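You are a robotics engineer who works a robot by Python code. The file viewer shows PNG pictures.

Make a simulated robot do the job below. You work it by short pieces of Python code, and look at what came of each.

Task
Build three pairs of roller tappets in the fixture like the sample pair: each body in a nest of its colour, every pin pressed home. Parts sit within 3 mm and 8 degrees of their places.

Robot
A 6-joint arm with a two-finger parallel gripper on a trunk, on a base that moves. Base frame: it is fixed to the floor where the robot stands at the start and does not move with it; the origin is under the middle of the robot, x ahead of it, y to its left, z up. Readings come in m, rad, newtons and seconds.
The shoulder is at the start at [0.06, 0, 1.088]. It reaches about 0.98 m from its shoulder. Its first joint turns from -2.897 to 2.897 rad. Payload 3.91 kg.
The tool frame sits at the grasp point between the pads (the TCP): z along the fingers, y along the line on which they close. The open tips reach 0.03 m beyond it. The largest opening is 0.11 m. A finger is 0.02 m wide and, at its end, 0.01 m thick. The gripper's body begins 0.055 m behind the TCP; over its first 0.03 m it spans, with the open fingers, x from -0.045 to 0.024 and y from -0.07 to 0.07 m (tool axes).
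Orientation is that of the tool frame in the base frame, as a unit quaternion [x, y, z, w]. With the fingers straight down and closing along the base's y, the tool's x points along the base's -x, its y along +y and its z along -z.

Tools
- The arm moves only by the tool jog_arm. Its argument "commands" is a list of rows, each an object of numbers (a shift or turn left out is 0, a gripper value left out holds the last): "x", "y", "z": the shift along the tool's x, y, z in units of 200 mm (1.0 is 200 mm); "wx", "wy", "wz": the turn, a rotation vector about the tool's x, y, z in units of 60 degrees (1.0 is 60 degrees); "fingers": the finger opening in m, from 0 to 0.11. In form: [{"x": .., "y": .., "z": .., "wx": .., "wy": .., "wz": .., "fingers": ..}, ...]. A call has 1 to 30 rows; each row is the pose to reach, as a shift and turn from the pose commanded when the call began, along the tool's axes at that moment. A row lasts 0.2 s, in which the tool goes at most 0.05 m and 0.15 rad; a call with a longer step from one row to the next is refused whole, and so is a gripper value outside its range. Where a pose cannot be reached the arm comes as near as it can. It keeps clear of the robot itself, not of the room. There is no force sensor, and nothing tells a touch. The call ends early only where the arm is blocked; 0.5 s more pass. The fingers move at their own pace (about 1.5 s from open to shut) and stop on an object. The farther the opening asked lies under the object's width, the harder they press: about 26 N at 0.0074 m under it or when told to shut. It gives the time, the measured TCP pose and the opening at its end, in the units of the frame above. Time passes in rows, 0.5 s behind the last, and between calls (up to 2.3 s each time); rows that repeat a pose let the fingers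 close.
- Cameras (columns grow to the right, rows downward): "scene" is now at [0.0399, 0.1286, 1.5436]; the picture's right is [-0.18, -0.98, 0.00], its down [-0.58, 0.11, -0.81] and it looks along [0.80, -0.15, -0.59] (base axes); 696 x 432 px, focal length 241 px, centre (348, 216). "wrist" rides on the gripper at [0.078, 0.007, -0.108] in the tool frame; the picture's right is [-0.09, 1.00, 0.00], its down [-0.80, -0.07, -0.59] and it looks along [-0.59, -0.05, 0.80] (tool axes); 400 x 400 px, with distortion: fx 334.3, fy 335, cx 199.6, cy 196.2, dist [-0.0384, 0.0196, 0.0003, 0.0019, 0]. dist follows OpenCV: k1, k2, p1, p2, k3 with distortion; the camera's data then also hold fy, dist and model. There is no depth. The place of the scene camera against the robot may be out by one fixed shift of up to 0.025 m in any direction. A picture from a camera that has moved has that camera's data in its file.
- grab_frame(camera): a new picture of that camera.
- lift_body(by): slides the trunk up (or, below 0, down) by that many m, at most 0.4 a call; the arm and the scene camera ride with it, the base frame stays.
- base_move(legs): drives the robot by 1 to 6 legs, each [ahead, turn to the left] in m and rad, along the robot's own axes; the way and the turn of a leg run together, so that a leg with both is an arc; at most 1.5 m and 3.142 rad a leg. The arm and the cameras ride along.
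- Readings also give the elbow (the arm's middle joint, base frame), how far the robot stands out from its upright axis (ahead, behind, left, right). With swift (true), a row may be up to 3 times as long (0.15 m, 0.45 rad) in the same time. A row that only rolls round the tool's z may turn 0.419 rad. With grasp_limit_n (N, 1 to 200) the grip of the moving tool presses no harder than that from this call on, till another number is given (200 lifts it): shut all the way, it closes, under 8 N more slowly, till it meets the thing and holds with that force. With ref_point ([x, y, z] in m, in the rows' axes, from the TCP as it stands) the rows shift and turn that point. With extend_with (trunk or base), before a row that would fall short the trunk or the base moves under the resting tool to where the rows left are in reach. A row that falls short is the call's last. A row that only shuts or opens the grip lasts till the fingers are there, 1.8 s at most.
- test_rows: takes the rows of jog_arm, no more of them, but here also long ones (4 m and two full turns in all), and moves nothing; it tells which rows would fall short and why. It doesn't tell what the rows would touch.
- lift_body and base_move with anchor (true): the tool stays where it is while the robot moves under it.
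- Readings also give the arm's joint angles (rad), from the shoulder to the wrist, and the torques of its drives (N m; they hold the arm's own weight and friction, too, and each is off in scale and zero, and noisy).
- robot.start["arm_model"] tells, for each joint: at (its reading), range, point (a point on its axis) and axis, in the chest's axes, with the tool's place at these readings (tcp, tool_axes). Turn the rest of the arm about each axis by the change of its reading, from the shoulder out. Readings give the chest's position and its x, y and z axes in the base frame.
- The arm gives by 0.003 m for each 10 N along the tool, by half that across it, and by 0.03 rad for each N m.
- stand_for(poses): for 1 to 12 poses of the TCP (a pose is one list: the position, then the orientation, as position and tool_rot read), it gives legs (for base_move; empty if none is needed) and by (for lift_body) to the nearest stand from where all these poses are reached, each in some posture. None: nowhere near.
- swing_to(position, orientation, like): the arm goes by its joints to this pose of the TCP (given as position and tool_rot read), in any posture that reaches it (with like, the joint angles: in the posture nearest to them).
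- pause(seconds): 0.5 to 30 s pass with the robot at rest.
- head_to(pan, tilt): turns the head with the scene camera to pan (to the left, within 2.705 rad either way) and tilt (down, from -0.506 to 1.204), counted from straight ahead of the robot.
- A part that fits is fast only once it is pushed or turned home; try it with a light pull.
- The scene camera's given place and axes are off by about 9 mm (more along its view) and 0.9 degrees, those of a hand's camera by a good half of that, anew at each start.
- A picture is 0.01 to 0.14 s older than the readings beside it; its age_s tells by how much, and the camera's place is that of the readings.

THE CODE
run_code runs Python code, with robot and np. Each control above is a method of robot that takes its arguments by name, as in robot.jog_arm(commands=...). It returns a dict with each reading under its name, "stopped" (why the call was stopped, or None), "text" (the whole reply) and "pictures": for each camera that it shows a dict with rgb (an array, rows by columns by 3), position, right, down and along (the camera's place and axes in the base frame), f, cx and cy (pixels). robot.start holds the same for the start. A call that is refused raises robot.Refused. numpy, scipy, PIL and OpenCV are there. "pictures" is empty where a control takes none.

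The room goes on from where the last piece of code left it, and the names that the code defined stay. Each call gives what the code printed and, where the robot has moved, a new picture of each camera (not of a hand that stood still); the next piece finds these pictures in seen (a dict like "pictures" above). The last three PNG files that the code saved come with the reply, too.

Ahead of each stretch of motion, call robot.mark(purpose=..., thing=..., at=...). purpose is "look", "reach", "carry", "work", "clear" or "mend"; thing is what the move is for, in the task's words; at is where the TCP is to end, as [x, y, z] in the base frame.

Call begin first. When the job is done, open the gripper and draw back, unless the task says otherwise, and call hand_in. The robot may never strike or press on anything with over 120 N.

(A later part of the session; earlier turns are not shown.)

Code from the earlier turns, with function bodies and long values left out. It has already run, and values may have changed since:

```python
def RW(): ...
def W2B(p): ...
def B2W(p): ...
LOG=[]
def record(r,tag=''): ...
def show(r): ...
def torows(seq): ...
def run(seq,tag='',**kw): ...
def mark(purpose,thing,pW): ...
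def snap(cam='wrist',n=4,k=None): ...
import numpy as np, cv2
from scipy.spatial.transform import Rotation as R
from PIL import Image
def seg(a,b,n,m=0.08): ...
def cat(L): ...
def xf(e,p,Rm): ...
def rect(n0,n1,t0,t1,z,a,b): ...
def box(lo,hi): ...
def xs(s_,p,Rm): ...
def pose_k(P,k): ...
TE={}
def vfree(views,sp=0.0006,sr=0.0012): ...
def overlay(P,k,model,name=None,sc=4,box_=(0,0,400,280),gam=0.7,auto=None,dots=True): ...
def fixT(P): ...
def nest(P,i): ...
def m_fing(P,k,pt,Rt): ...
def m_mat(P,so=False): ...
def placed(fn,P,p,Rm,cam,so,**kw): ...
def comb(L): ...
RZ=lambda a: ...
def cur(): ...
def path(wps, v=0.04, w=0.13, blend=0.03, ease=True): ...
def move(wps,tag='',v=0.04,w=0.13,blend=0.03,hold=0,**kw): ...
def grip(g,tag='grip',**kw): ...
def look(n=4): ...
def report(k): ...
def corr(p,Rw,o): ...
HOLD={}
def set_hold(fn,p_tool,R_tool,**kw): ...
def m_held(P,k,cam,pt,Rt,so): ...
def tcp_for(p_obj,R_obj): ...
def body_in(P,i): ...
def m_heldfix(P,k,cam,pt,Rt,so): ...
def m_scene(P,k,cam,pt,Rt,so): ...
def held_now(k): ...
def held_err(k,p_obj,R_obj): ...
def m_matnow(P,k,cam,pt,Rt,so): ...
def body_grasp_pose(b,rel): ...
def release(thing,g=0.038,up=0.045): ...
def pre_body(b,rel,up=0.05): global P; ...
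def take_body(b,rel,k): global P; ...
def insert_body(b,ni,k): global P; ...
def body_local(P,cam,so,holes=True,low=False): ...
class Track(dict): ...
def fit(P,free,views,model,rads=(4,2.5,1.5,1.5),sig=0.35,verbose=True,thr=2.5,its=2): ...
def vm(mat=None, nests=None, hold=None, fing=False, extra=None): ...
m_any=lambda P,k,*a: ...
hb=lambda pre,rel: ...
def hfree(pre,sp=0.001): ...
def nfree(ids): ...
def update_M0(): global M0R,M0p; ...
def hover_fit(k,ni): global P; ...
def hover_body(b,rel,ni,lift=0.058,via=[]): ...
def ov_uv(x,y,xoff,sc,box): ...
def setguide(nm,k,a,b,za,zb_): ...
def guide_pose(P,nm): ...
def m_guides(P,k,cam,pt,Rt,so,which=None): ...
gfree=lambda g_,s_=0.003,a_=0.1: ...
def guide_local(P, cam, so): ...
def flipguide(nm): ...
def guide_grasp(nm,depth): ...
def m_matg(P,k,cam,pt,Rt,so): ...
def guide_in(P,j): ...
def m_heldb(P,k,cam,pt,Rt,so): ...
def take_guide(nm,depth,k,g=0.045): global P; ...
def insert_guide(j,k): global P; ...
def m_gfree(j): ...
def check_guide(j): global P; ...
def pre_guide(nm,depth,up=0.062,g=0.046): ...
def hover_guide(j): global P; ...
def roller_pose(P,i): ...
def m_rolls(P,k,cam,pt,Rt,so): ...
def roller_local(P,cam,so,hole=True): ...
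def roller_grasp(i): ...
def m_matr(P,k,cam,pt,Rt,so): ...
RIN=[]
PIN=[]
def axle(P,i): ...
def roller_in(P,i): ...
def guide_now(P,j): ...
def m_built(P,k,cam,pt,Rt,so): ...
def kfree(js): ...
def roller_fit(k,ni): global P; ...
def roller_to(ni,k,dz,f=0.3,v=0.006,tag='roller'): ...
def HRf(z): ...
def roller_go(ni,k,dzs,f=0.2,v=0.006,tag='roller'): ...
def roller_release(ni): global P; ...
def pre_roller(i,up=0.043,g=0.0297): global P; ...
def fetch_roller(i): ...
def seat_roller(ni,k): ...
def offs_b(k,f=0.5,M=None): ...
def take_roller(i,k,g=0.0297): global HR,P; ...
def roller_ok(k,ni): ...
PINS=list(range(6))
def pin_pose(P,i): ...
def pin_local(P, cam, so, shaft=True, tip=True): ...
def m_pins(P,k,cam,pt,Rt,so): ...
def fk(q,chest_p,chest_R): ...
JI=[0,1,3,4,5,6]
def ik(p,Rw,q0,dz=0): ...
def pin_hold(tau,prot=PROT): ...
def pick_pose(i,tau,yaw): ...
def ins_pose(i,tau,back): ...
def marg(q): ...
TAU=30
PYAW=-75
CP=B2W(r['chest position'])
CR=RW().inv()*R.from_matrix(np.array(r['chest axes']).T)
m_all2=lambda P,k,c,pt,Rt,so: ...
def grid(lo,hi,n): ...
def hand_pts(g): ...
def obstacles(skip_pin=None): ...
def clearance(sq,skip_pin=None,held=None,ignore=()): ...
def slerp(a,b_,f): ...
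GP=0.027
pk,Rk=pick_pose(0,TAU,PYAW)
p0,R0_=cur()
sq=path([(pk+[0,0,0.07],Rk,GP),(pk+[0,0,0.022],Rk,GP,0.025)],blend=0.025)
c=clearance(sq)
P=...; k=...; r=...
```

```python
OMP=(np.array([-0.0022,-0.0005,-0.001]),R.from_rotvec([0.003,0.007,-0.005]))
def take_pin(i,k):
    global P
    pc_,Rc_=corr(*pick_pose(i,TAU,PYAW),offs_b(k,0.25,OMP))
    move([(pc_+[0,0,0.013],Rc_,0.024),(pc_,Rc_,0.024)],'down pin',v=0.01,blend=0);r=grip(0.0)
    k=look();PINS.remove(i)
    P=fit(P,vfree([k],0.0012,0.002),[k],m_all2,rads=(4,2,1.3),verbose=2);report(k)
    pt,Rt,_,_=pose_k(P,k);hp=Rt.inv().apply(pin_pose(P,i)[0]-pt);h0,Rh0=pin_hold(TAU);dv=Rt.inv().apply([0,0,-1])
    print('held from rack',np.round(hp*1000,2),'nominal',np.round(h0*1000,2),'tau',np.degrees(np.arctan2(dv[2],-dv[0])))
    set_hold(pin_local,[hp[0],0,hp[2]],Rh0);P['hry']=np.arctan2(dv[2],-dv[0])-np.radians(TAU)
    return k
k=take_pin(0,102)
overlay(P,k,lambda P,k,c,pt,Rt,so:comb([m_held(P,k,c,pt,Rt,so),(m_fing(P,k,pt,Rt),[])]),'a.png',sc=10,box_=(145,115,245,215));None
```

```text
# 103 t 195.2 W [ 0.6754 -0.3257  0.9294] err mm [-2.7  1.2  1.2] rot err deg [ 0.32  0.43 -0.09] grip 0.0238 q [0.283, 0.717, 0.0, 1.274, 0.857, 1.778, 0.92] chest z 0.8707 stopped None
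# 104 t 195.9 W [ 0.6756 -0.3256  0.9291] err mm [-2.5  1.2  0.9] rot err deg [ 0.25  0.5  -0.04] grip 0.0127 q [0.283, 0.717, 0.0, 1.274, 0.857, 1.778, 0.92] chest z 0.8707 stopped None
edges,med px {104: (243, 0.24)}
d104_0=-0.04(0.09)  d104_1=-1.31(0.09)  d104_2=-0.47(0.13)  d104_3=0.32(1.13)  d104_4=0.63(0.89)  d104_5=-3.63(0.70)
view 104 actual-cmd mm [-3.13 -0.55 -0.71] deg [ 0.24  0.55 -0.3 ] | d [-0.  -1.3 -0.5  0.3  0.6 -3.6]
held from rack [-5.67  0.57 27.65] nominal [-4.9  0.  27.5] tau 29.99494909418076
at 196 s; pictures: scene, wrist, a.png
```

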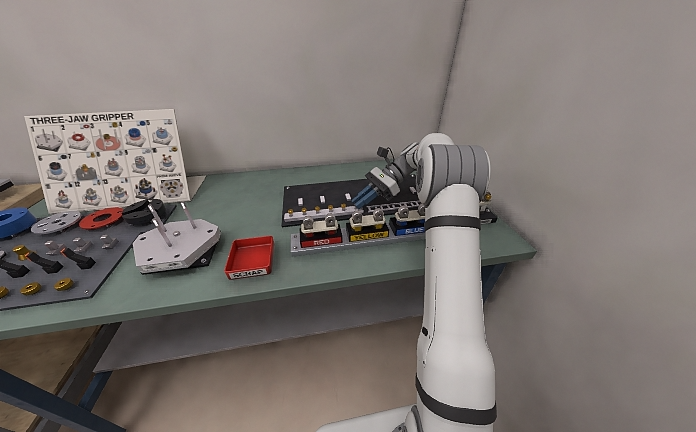

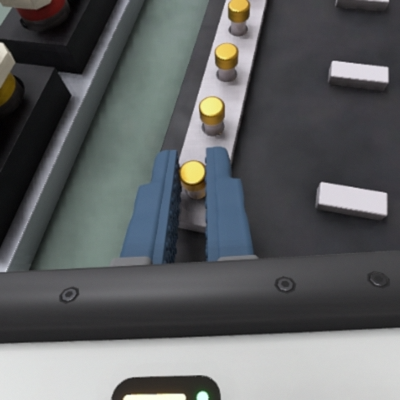

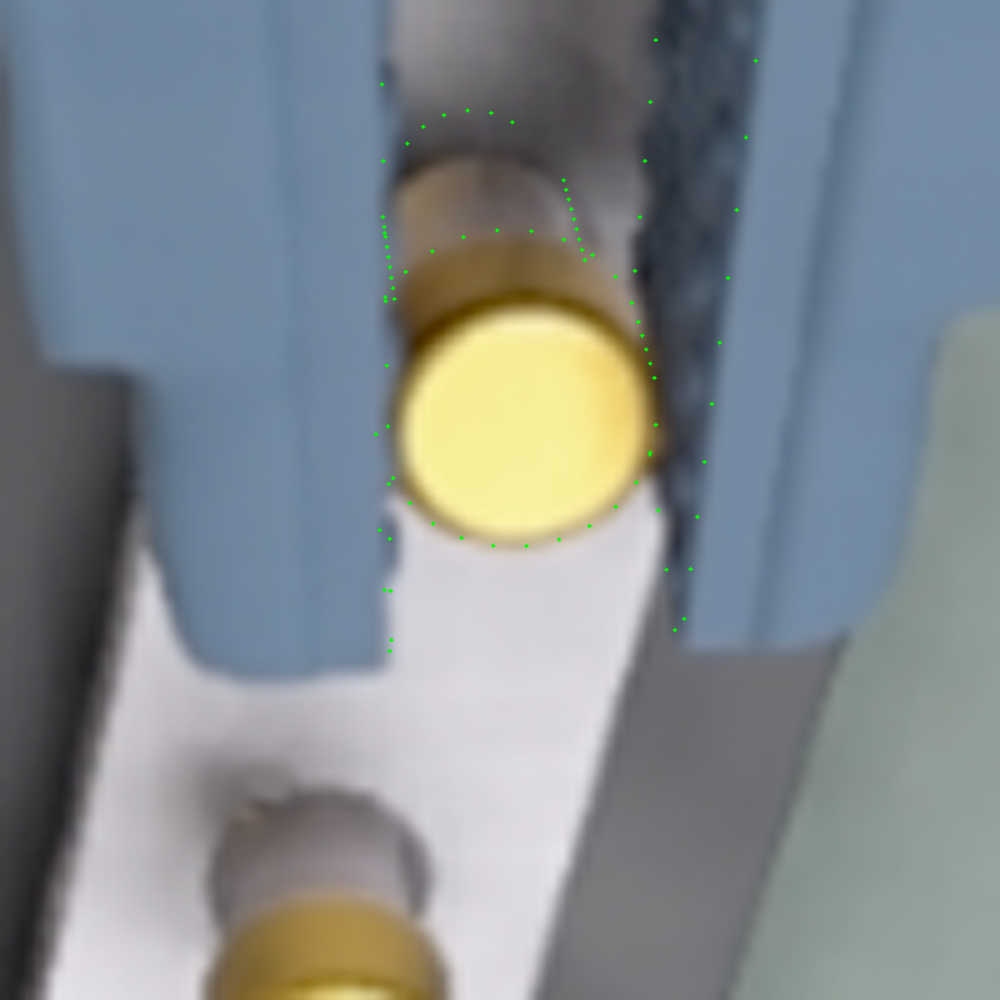

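```python
def held_pin_pts():
    X=grid((-0.008,-0.005,-0.005),(0.022,0.005,0.005),(7,2,2));Rh=R.from_rotvec([P['hrx'],P['hry'],P['hrz']])*HOLD['R'];return Rh.apply(X)+[P['hx'],P['hy'],P['hz_']]
def pin_in(P,i):
    p,Rm=axle(P,i);return p+Rm.apply([-P['kx']-P.get('J%dg'%i,0),P.get('J%dt'%i,0),P.get('J%dz'%i,0)]),Rm
def pin_target(i,back):
    p,Rm=axle(P,i);Rm=RZ(P['fyaw']+0.5*P.get('N%da'%i,0));return p-Rm.apply([P['kx']+back,0,0]),Rm
OMI=(np.array([-0.0015,0.0005,0.0005]),R.from_rotvec([0.001,0.004,-0.002]))
def carry_pin_path(i):
    p0,R0_=cur();pe,Re=corr(*tcp_for(*pin_target(i,0.028)),OMI)
    return path([(p0+[0,0,0.03],R0_,None,0.02),(np.r_[p0[0]-0.03,0.8*p0[1]+0.2*pe[1],1.025],slerp(R0_,Re,0.3)),(np.r_[pe[0]+0.01,0.1*p0[1]+0.9*pe[1],1.035],slerp(R0_,Re,0.85)),(pe+[-0.012,0,0.008],Re),(pe,Re,None,0.012)],blend=0.03),pe
sq,pe=carry_pin_path(0)
c=clearance(sq[3:],held=held_pin_pts());print(robot.test_rows(commands=torows(sq[:30]))['text'])
print([np.round(B2W(p),3).tolist() for p,_,_ in sq])
```

```text
16 rows; nearest: [(('held', 'fork0'), 4, 15), (('held', 'guides'), 11, 15), (('finger', 'fork0'), 21, 15), (('finger', 'guides'), 21, 15), (('held', 'fork1'), 22, 8)]
every row is in reach
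[[0.678, -0.327, 0.939], [0.676, -0.329, 0.961], [0.67, -0.335, 0.977], [0.663, -0.34, 0.991], [0.657, -0.346, 1.005], [0.648, -0.353, 1.016], [0.637, -0.362, 1.024], [0.622, -0.372, 1.027], [0.605, -0.383, 1.028], [0.589, -0.394, 1.029], [0.572, -0.406, 1.03], [0.555, -0.417, 1.031], [0.539, -0.428, 1.033], [0.522, -0.439, 1.034], [0.507, -0.449, 1.03], [0.496, -0.457, 1.017], [0.486, -0.462, 0.998], [0.49, -0.465, 0.984], [0.494, -0.465, 0.981]]
at 196 s; pictures: scene, wrist
```

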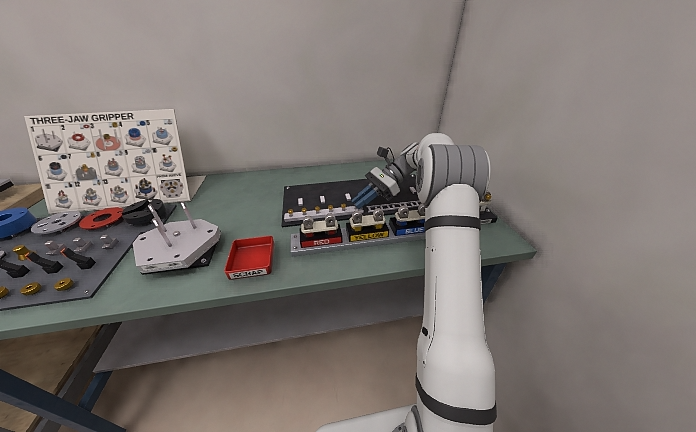

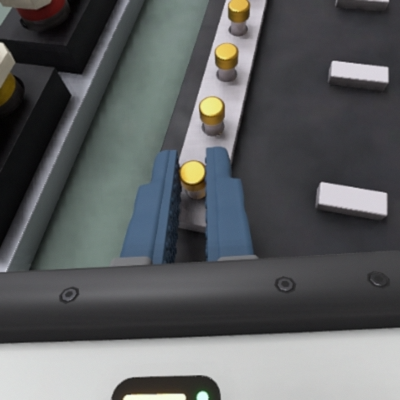

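```python
def carry_pin_path(i):
    p0,R0_=cur();pe,Re=corr(*tcp_for(*pin_target(i,0.028)),OMI)
    return path([(p0+[0,0,0.036],R0_,None,0.014),(np.r_[p0[0]-0.03,0.8*p0[1]+0.2*pe[1],1.025],slerp(R0_,Re,0.3)),(np.r_[pe[0]+0.01,0.1*p0[1]+0.9*pe[1],1.035],slerp(R0_,Re,0.85)),(pe+[-0.014,0,0.008],Re),(pe,Re,None,0.01)],blend=0.03),pe
sq,pe=carry_pin_path(0)
mark('carry','pin',tcp_for(*pin_target(0,0.0065))[0])
r=run(sq,'hover pin');k=look()
P=fit(P,vfree([k],0.0012,0.002),[k],lambda P,k,c,pt,Rt,so:comb([m_built(P,k,c,pt,Rt,so),(seg((0,0,0),(0,0,1),1),m_held(P,k,c,pt,Rt,so)[1])]),rads=(5,2.5,1.5),verbose=2);report(k)
overlay(P,k,m_heldb,'a.png',sc=4);overlay(P,k,m_heldb,'b.png',sc=12,box_=(155,140,235,230),dots=False);held_err(k,*pin_target(0,0.028))
```

```text
# 105 t 200.3 W [ 0.4907 -0.4636  0.9816] err mm [-3.3  1.6  0.9] rot err deg [ 0.08  0.68 -0.14] grip 0.0127 q [0.469, -0.176, 0.0, 2.152, 0.342, 0.724, -0.672] chest z 0.8707 stopped None
edges,med px {105: (328, 0.42)}
d105_0=-0.49(0.21)  d105_1=0.09(0.12)  d105_2=0.99(0.13)  d105_3=-0.08(0.91)  d105_4=-1.01(1.76)  d105_5=-0.90(1.43)
view 105 actual-cmd mm [-4.36  1.47  2.28] deg [ 0.03  0.59 -0.18] | d [-0.5  0.1  1.  -0.1 -1.  -0.9]
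held-target mm [-2.99  0.94  1.67] deg [-0.02  0.36 -0.06]
at 200 s; pictures: scene, wrist, a.png, b.png
```

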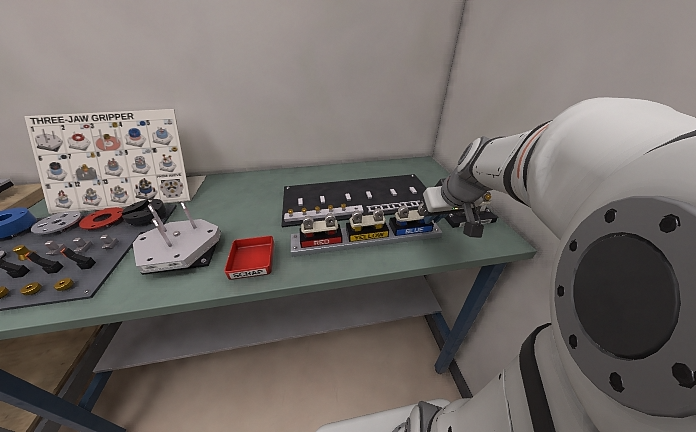

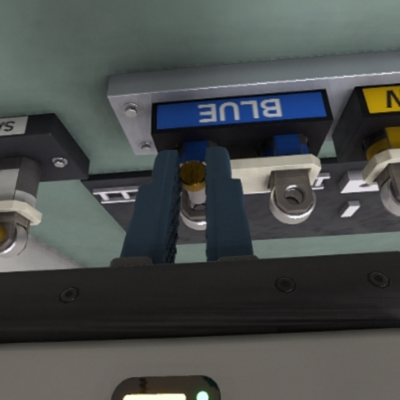

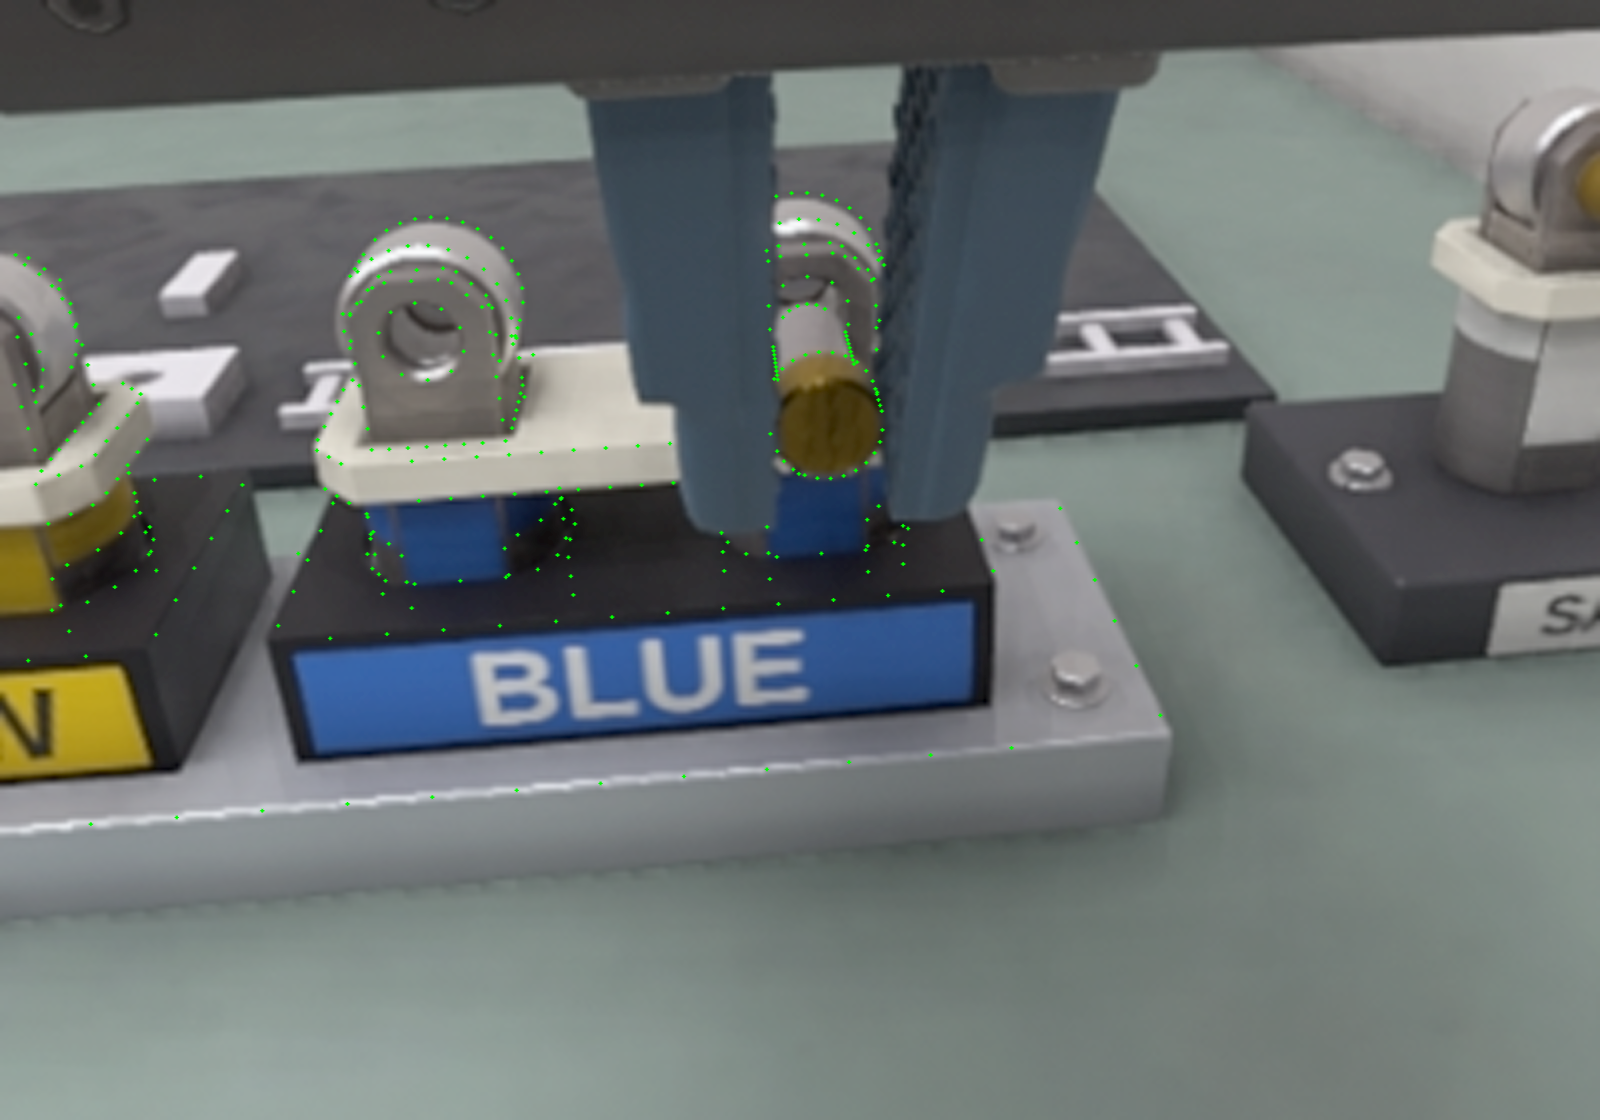

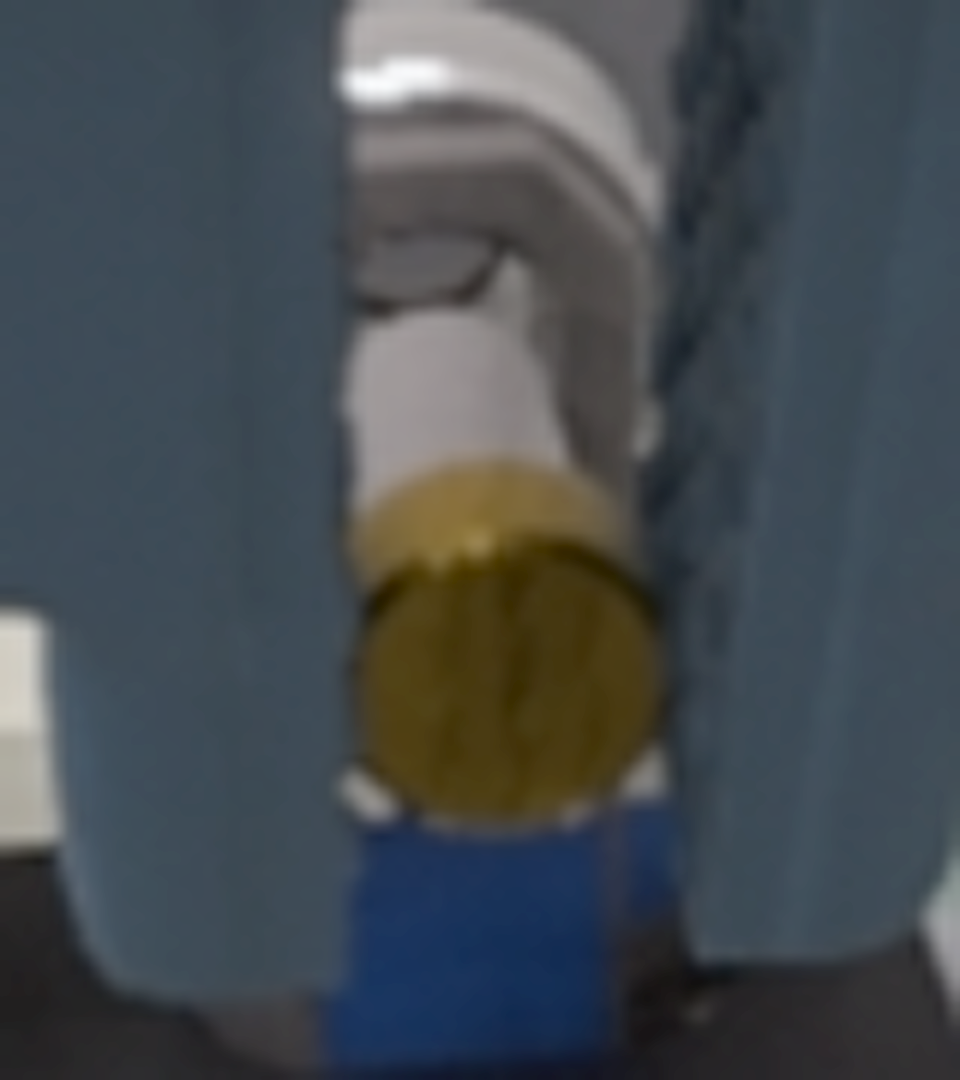

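```python
def m_fix2(P,so):
    L=[];S=[];T_=fixT(P)
    for b in range(3):
        c=(b-1)*P['fpitch'];t0,t1=c-P['bw'],c+P['bw'];bd=P['bd'];z0,z1=P['plz'],P['fz']
        L+=[seg((bd,t0,z1),(bd,t1,z1),8),seg((-bd,t0,z1),(bd,t0,z1),6),seg((-bd,t1,z1),(bd,t1,z1),6),seg((-bd,t0,z0),(-bd,t1,z0),14),seg((-bd,t0,z0),(-bd,t0,z1),4),seg((-bd,t1,z0),(-bd,t1,z1),4),seg((-bd,t0,z0),(bd,t0,z0),5),seg((-bd,t1,z0),(bd,t1,z0),5)]
        lw=P['lbw'];L+=[seg((-bd,c-lw,P['lbz']),(-bd,c+lw,P['lbz']),14),seg((-bd,c-lw,z0+.003),(-bd,c-lw,P['lbz']),3),seg((-bd,c+lw,z0+.003),(-bd,c+lw,P['lbz']),3)]
        if so: S.append(box((-bd,t0,z0),(bd,t1,z1)))
    L.append(rect(-P['pld'],P['pld'],-P['plw'],P['plw'],P['plz'],6,30))
    if so:S.append(box((-P['pld'],-P['plw'],0.88),(P['pld'],P['plw'],P['plz'])))
    return xf(cat(L),*T_),[xs(q,*T_) for q in S]
P.update(lbw=0.051,lbz=0.9175,Qz=0.0,Kz=0.0009,kh2=0.0053)
for i in range(6): P['Q%dz'%i]=0;P['Q%dn'%i]=0
def roller_in(P,i):
    p,Rm=axle(P,i);return p+[P.get('Q%dn'%i,0),P.get('Q%dt'%i,0),P['Qz']],Rm
def guide_now(P,j):
    p,Rm=guide_in(P,j);return p+[P.get('K%dn'%j,0),P.get('K%dt'%j,0),P['Kz']],RZ(P.get('K%da'%j,0))*Rm
def m_pair(P,k,cam,pt,Rt,so,rin=None,pin=None):
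    rin=RIN if rin is None else rin;pin=PIN if pin is None else pin
    js=[j for j in range(3) if abs((j-1)*P['fpitch']+P['ft']-TE[k][0][1])<0.2]
    L=[m_fix2(P,so)]
    for j in js:
        L.append(placed(guide_local,P,*guide_now(P,j),cam,so))
        for i in(2*j,2*j+1):
            L.append(placed(body_local,P,*body_in(P,i),cam,so))
            if i in rin: L.append(placed(roller_local,P,*roller_in(P,i),cam,so,hole=False))
            if i in pin: L.append(placed(pin_local,P,*pin_in(P,i),cam,so,shaft=False))
    return comb(L)
def m_pairh(P,k,cam,pt,Rt,so): return comb([m_pair(P,k,cam,pt,Rt,so),m_held(P,k,cam,pt,Rt,so)])
RV={66:[0],72:[0,1],78:[0,1,2],84:[0,1,2,3],91:[0,1,2,3,4],98:list(range(6)),100:list(range(6)),58:[],105:list(range(6))}
def m_g(P,k,cam,pt,Rt,so):
    L=[m_pair(P,k,cam,pt,Rt,so,RV[k],[])]
    if k==105: L.append(m_held(P,k,cam,pt,Rt,so))
    return comb(L)
HPf=lambda:{'hx':(None,0.0007),'hy':(0,0.0003),'hz_':(None,0.0007),'hry':(None,0.02),'hrz':(0,0.008),'hrx':(0,0.008)}
free={**vfree(list(RV)),**nfree(range(6)),**kfree(range(3)),**HPf(),**{n:(None,0.001) for n in['fn','ft','fz','plz','bd','bw','pld','Nz','hz','khr','kz1','kz2','bh','Qz','Kz','rr','gh','gW','lbw','lbz','kx','ky','pl','psr']}}
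P2=fit(P,free,list(RV),m_g,rads=(3,2,1.5,1.2),verbose=2)
overlay(P2,105,m_g,'a.png',sc=8,box_=(150,85,345,235));None
```

```text
edges,med px {66: (335, 0.27), 72: (487, 0.27), 78: (511, 0.25), 84: (521, 0.26), 91: (490, 0.27), 98: (349, 0.3), 100: (525, 0.32), 58: (257, 0.37), 105: (381, 0.3)}
d66_0=0.38(0.21)  d66_1=0.44(0.21)  d66_2=0.26(0.23)  d66_3=0.21(0.89)  d66_4=0.15(0.95)  d66_5=0.13(0.77)  d72_0=-0.07(0.21)  d72_1=-0.15(0.20)  d72_2=0.06(0.21)  d72_3=0.12(0.84)  d72_4=0.18(0.88)  d72_5=1.82(0.55)  d78_0=-0.52(0.21)  d78_1=0.06(0.20)  d78_2=0.83(0.21)  d78_3=0.02(0.78)  d78_4=0.33(0.85)  d78_5=0.00(0.50)  d84_0=0.91(0.21)  d84_1=-0.03(0.20)  d84_2=-0.39(0.21)  d84_3=-0.28(0.78)  d84_4=-0.19(0.85)  d84_5=0.45(0.48)  d91_0=-0.72(0.21)  d91_1=-0.23(0.20)  d91_2=-0.23(0.21)  d91_3=-0.38(0.82)  d91_4=0.50(0.88)  d91_5=0.36(0.55)  d98_0=0.10(0.21)  d98_1=0.02(0.21)  d98_2=0.12(0.23)  d98_3=-0.36(0.89)  d98_4=0.84(0.96)  d98_5=0.02(0.77)  d100_0=0.29(0.22)  d100_1=0.03(0.23)  d100_2=0.06(0.24)  d100_3=-0.52(0.97)  d100_4=1.15(0.85)  d100_5=0.96(0.57)  d58_0=-0.10(0.20)  d58_1=0.51(0.21)  d58_2=-0.41(0.24)  d58_3=-0.02(1.03)  d58_4=0.70(0.98)  d58_5=1.03(0.86)  d105_0=-0.33(0.24)  d105_1=-0.56(0.22)  d105_2=0.16(0.21)  d105_3=0.19(0.75)  d105_4=0.52(1.12)  d105_5=-0.33(0.98)  N0n=0.14(0.07)  N0t=0.48(0.07)  N0a=1.06(4.07)  N1n=-0.22(0.06)  N1t=0.12(0.05)  N1a=1.40(2.63)  N2n=0.35(0.06)  N2t=-0.52(0.05)  N2a=2.41(3.31)  N3n=0.21(0.06)  N3t=-0.35(0.05)  N3a=2.84(3.11)  N4n=0.79(0.06)  N4t=-0.02(0.06)  N4a=-0.19(3.32)  N5n=0.47(0.08)  N5t=-0.48(0.07)  N5a=-2.08(3.71)  K0n=0.08(0.04)  K0t=0.21(0.05)  K0a=-6.45(1.50)  K1n=0.41(0.05)  K1t=0.30(0.05)  K1a=1.20(1.59)  K2n=-0.53(0.05)  K2t=0.59(0.05)  K2a=-5.75(1.58)  hx=-5.64(0.35)  hy=-0.15(0.09)  hz_=27.77(0.53)  hry=-11.82(14.14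)  hrz=-0.23(6.21)  hrx=-0.13(7.47)  fn=550.00(0.20)  ft=-311.99(0.20)  fz=919.84(0.22)  plz=896.87(0.21)  bd=25.84(0.05)  bw=53.97(0.03)  pld=34.85(0.05)  Nz=-0.76(0.15)  hz=63.12(0.15)  khr=5.89(0.04)  kz1=67.24(0.14)  kz2=72.73(0.14)  bh=39.43(0.45)  Qz=-0.73(0.09)  Kz=0.51(0.44)  rr=12.93(0.03)  gh=6.96(0.07)  gW=16.96(0.03)  lbw=50.29(0.07)  lbz=917.02(0.22)  kx=10.64(0.02)  ky=9.96(0.02)  pl=22.66(0.76)  psr=4.80(0.10)
at 200 s; pictures: a.png
```

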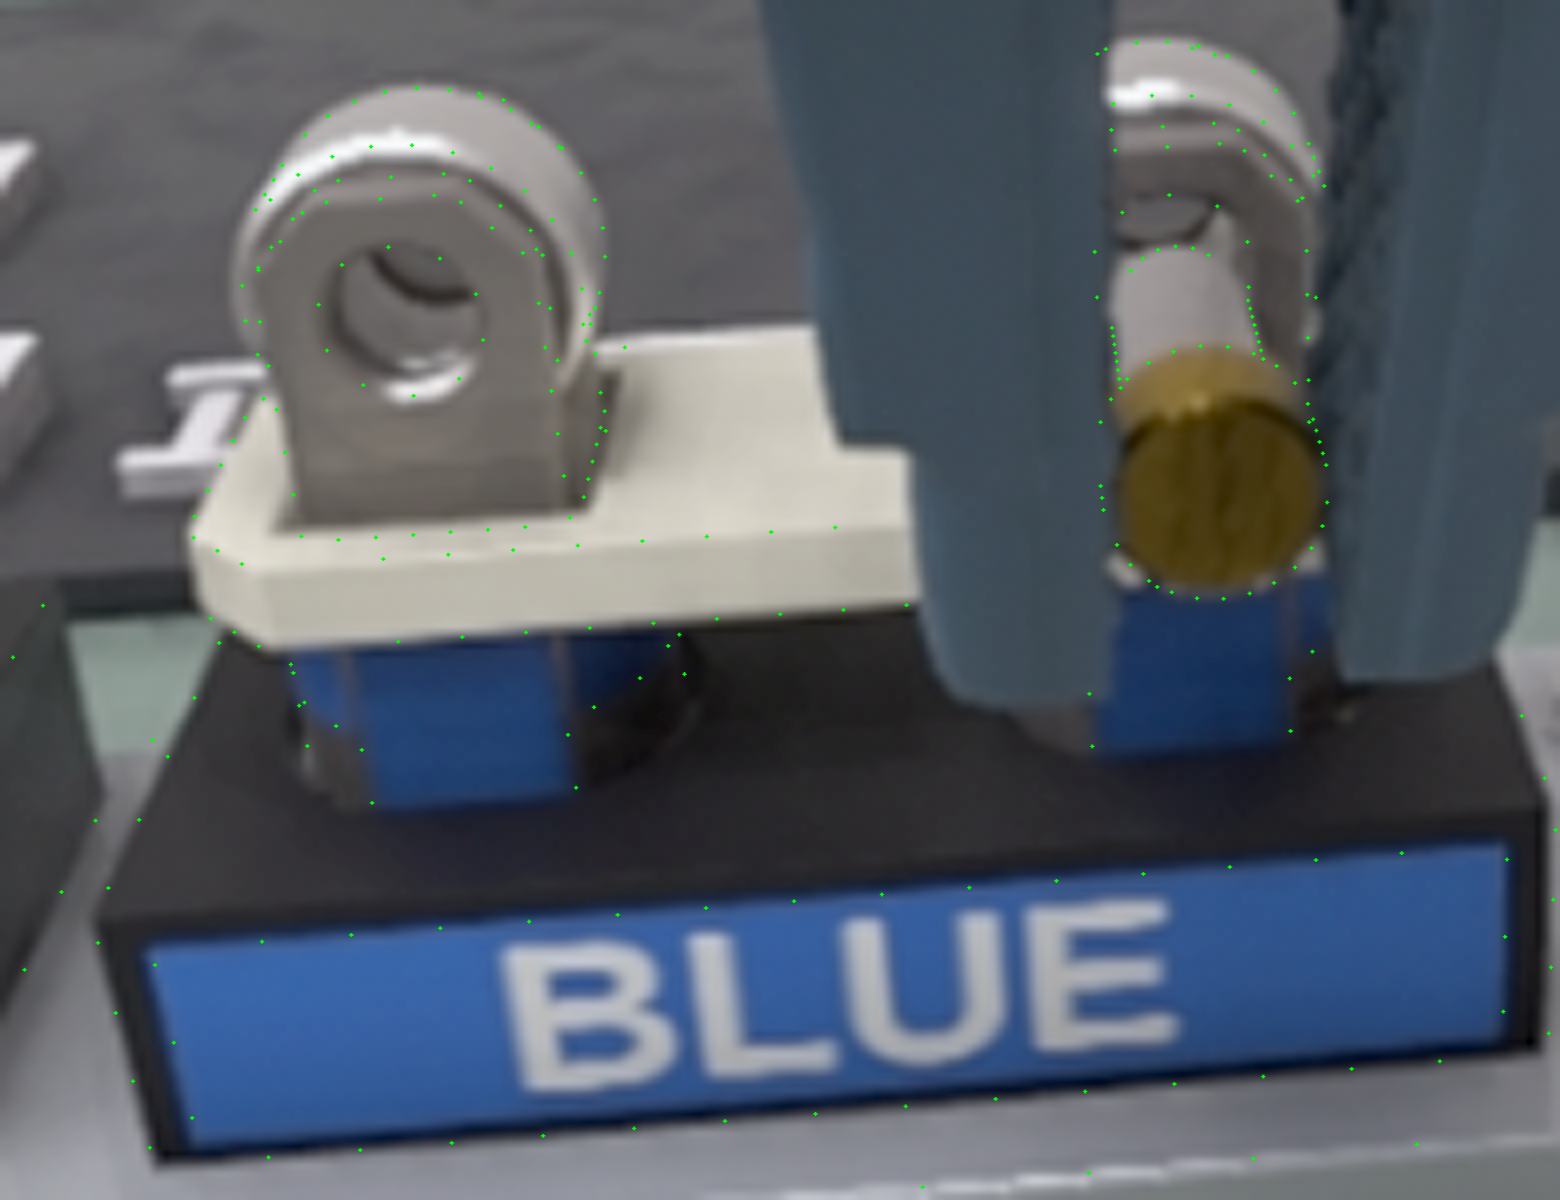

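```python
P=P2;P['pl']=0.0223
def pin_target(i,back):
    p,Rm=axle(P,i);Rm=RZ(P['fyaw']+0.5*P.get('N%da'%i,0));return p-Rm.apply([P['kx']+back,0,0.0003]),Rm
def pin_err(k,i):
    p,Rm=held_now(k);t0,R0=pin_target(i,0);a=R0.inv().apply(p-t0);tip=R0.inv().apply(p+Rm.apply([P['pl'],0,0])-t0)
    print('head',np.round(a*1000,2),'tip',np.round(tip*1000,2));return a,tip
def pin_fit(k,i,hp=None):
    global P
    P=fit(P,vfree([k],0.0012,0.002),[k],lambda P,k,c,pt,Rt,so:comb([m_pair(P,k,c,pt,Rt,so),(seg((0,0,0),(0,0,1),1),m_held(P,k,c,pt,Rt,so)[1])]),rads=(4,2.5),verbose=False)
    P=fit(P,{**vfree([k],0.0008),**(hp or HP),**nfree([i,i^1]),**kfree([i//2])},[k],m_pairh,rads=(2,1.5,1.2));report(k);return pin_err(k,i)
HP={'hx':(-0.00567,0.0006),'hy':(0,0.0003),'hz_':(0.02765,0.0006),'hry':(0,0.02),'hrz':(0,0.006),'hrx':(0,0.006)}
pin_fit(105,0)
def pin_go(i,k,backs,f=0.25,v=0.004,tag='pin'):
    o=offs_b(k,f,OMI);wp=[]
    for bk in backs:
        pc_,Rc_=corr(*tcp_for(*pin_target(i,bk)),o);wp.append((pc_,Rc_,None,v))
    r=move(wp,tag,blend=0);return look(),r
OMI=(np.array([-0.003,0.0007,0.0012]),R.from_rotvec([0.001,0.007,-0.002]))
k,r=pin_go(0,105,[0.0238]);pin_fit(k,0)
overlay(P,k,m_pairh,'a.png',sc=10,box_=(155,140,245,230));None
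```

```text
edges,med px {105: (386, 0.28)}
hx=-5.64(0.30)  hy=-0.15(0.08)  hz_=27.72(0.46)  hry=-16.48(8.29)  hrz=-0.57(5.03)  hrx=-0.32(5.71)  N0n=-0.27(0.26)  N0t=0.06(0.15)  N0a=-21.05(13.55)  N1n=-0.46(0.22)  N1t=-0.02(0.10)  N1a=3.33(8.14)  K0n=0.23(0.22)  K0t=-0.15(0.16)  K0a=2.09(7.57)
view 105 actual-cmd mm [-4.25  0.72  1.45] deg [ 0.07  0.67 -0.14] | d [-0.4 -0.7  0.2  0.6  0.4 -0.2]
head [-30.67   0.3    1.86] tip [-8.37  0.47  2.05]
# 106 t 201.2 W [ 0.4982 -0.4641  0.9798] err mm [-2.5  1.4  0.8] rot err deg [ 0.32  0.58 -0.26] grip 0.0127 q [0.456, -0.155, 0.0, 2.136, 0.325, 0.721, -0.639] chest z 0.8706 stopped None
edges,med px {106: (374, 0.3)}
hx=-5.61(0.31)  hy=-0.20(0.08)  hz_=27.71(0.46)  hry=-17.92(9.05)  hrz=-0.72(4.95)  hrx=-0.41(5.69)  N0n=-0.38(0.26)  N0t=0.08(0.16)  N0a=-2.42(13.45)  N1n=-0.26(0.21)  N1t=0.09(0.10)  N1a=-4.76(8.26)  K0n=0.25(0.20)  K0t=0.00(0.16)  K0a=-0.70(6.83)
view 106 actual-cmd mm [-4.04  0.89  0.55] deg [ 0.27  0.56 -0.27] | d [-0.5 -0.9 -0.5 -0.   0.4  0.3]
head [-23.81   0.47  -0.82] tip [-1.51  0.21 -0.77]
at 201 s; pictures: scene, wrist, a.png
```

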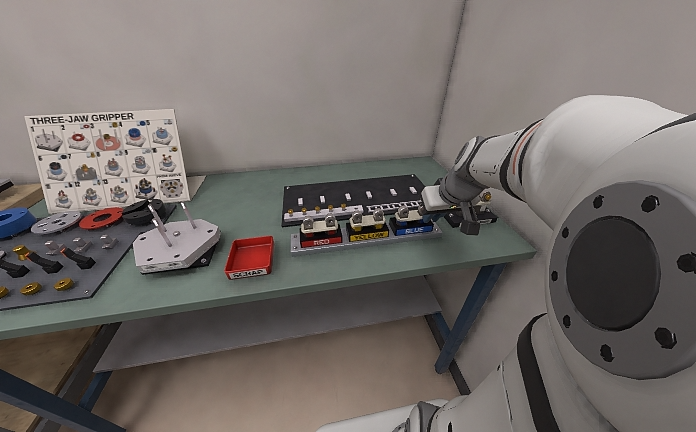

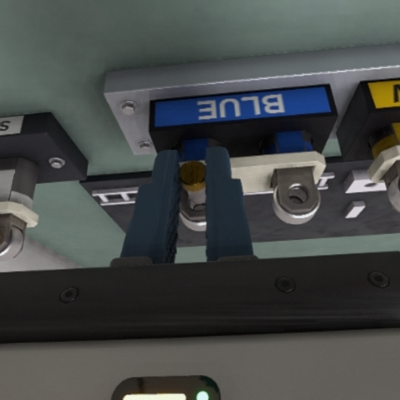

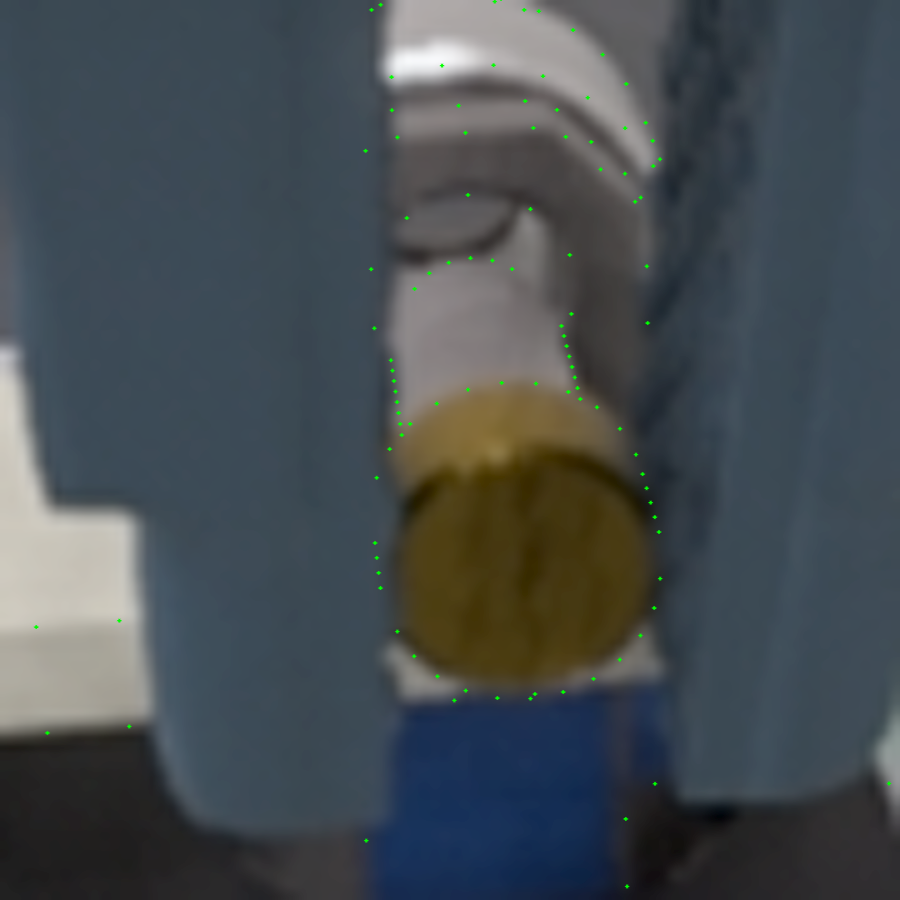

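```python
k,r=pin_go(0,106,[0.0228,0.0145],f=0.1,v=0.003);pin_fit(k,0);print(LOG[106]['joint torques'],r['joint torques'])
overlay(P,k,m_pairh,'a.png',sc=10,box_=(155,140,245,230));None
```

```text
# 107 t 202.5 W [ 0.5047 -0.4651  0.9823] err mm [-5.3  0.9  2.5] rot err deg [-0.1   0.41 -0.46] grip 0.0127 q [0.447, -0.14, 0.0, 2.115, 0.311, 0.723, -0.63] chest z 0.8697 stopped None
edges,med px {107: (339, 0.3)}
hx=-5.74(0.31)  hy=-0.18(0.08)  hz_=27.84(0.47)  hry=0.35(18.32)  hrz=0.62(5.18)  hrx=0.36(5.74)  N0n=0.74(0.27)  N0t=-0.10(0.16)  N0a=1.61(14.48)  N1n=-0.39(0.20)  N1t=0.08(0.10)  N1a=7.53(8.06)  K0n=0.70(0.22)  K0t=-0.05(0.15)  K0a=-0.65(7.07)
view 107 actual-cmd mm [-6.12  0.73  2.17] deg [-0.05  0.44 -0.43] | d [-0.8 -0.4 -0.7  1.3  0.2 -0.4]
head [-17.58  -0.06   1.54] tip [ 4.71 -0.21  1.18]
[0.13, -7.27, -0.32, -9.73, 0.19, -0.59, 0.11] [0.46, -5.05, -0.27, -10.22, 0.28, -1.03, 0.17]
at 203 s; pictures: scene, wrist, a.png
```

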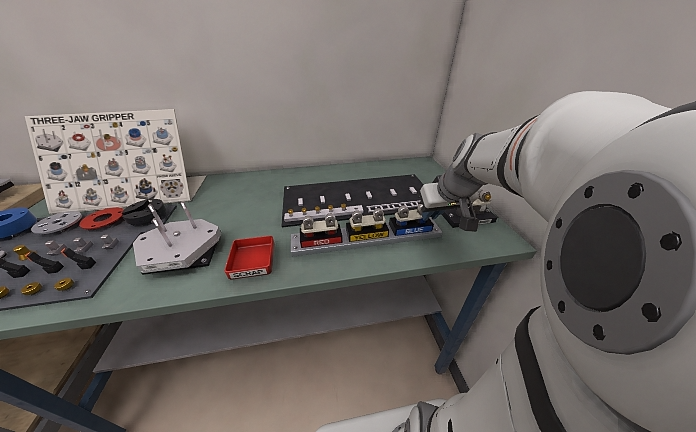

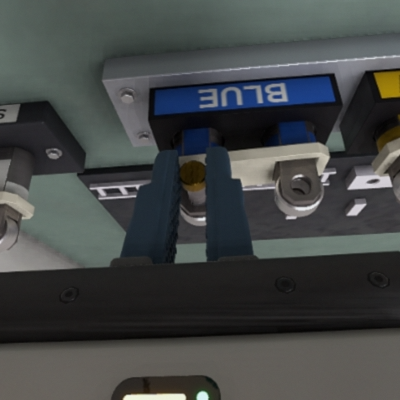

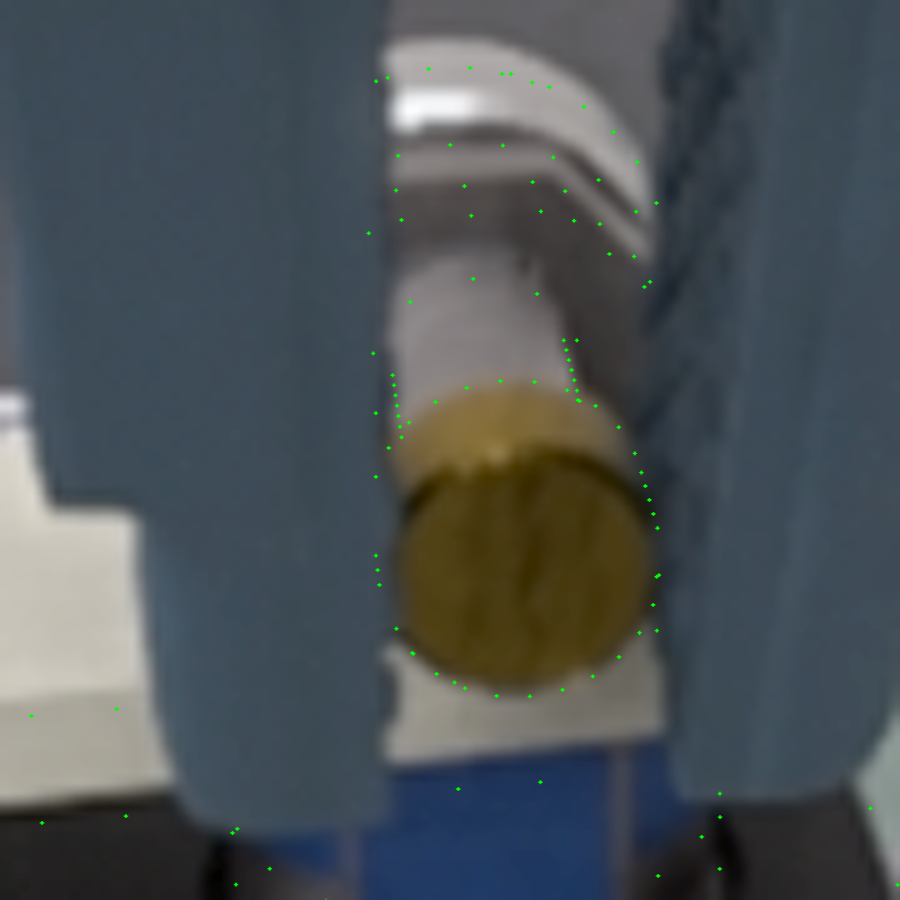

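```python
def zoom(k,bx,sc,lo=20,hi=200):
    x0,y0,x1,y1=bx;im=LOG[k]['pics']['wrist']['rgb'][y0:y1,x0:x1].astype(np.float32)
    im=cv2.resize(im,None,fx=sc,fy=sc,interpolation=cv2.INTER_LANCZOS4)[::-1,::-1]
    return np.clip((im-lo)/(hi-lo)*255,0,255).astype(np.uint8)
snap('wrist',12)
Image.fromarray(np.hstack([zoom(106,(175,175,220,235),16),zoom(107,(175,175,220,235),16)])).save('a.png')
def body_in(P,i):
    c=nest(P,i);Rm=RZ(P['fyaw']+P.get('N%da'%i,0));tl=R.from_rotvec([0,P.get('N%dp'%i,0),0])
    piv=np.array([0,0,0.012]);return np.array([c[0]+P.get('N%dn'%i,0),c[1]+P.get('N%dt'%i,0),P['plz']+P.get('Nz',0)+P.get('N%dz'%i,0)])+piv-tl.apply(piv),tl*Rm
def axle(P,i):
    p,Rm=body_in(P,i);return p+Rm.apply([0,0,P['hz']]),Rm
def guide_in(P,j):
    a,Ra=body_in(P,2*j);b_,Rb=body_in(P,2*j+1);a=a+Ra.apply([0,0,P['bh']]);b_=b_+Rb.apply([0,0,P['bh']]);d=b_-a
    return (a+b_)/2+[0,0,0.0003],RZ(np.arctan2(d[1],d[0])-np.pi/2)
Q=dict(P);Q.update(N0p=0.04,N0z=0.0005,N0n=0.0,K0a=0,K0z=0.0)
def guide_now(P,j):
    p,Rm=guide_in(P,j);return p+[P.get('K%dn'%j,0),P.get('K%dt'%j,0),P['Kz']+P.get('K%dz'%j,0)],RZ(P.get('K%da'%j,0))*Rm*R.from_rotvec([P.get('K%dr'%j,0),P.get('K%dp'%j,0),0])
fr={**vfree([107],0.0008),**HP,**nfree([0,1]),**kfree([0]),'N0p':(0.03,0.04),'N0z':(0,0.001),'N1p':(0,0.02),'K0z':(0,0.001),'K0r':(0,0.03),'K0p':(0,0.03)}
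Q=fit(Q,fr,[107],m_pairh,rads=(3,2,1.5,1.2))
overlay(Q,107,m_pairh,'b.png',sc=7,box_=(140,100,340,240))
P_,P=P,Q;pin_err(107,0);P=P_
```

```text
edges,med px {107: (361, 0.31)}
hx=-5.76(0.31)  hy=-0.18(0.08)  hz_=27.87(0.46)  hry=0.18(18.18)  hrz=1.18(5.12)  hrx=0.68(5.72)  N0n=0.44(0.43)  N0t=0.08(0.16)  N0a=4.79(13.30)  N1n=-0.09(0.34)  N1t=0.01(0.10)  N1a=13.10(8.37)  K0n=0.02(0.45)  K0t=-0.14(0.23)  K0a=4.40(9.05)  N0p=30.04(10.33)  N0z=1.26(0.29)  N1p=-9.11(5.42)  K0z=0.53(0.32)  K0r=-17.37(7.39)  K0p=15.40(9.80)
head [-18.88  -0.22   0.37] tip [ 3.42 -0.43  0.01]
at 203 s; pictures: a.png, b.png
```

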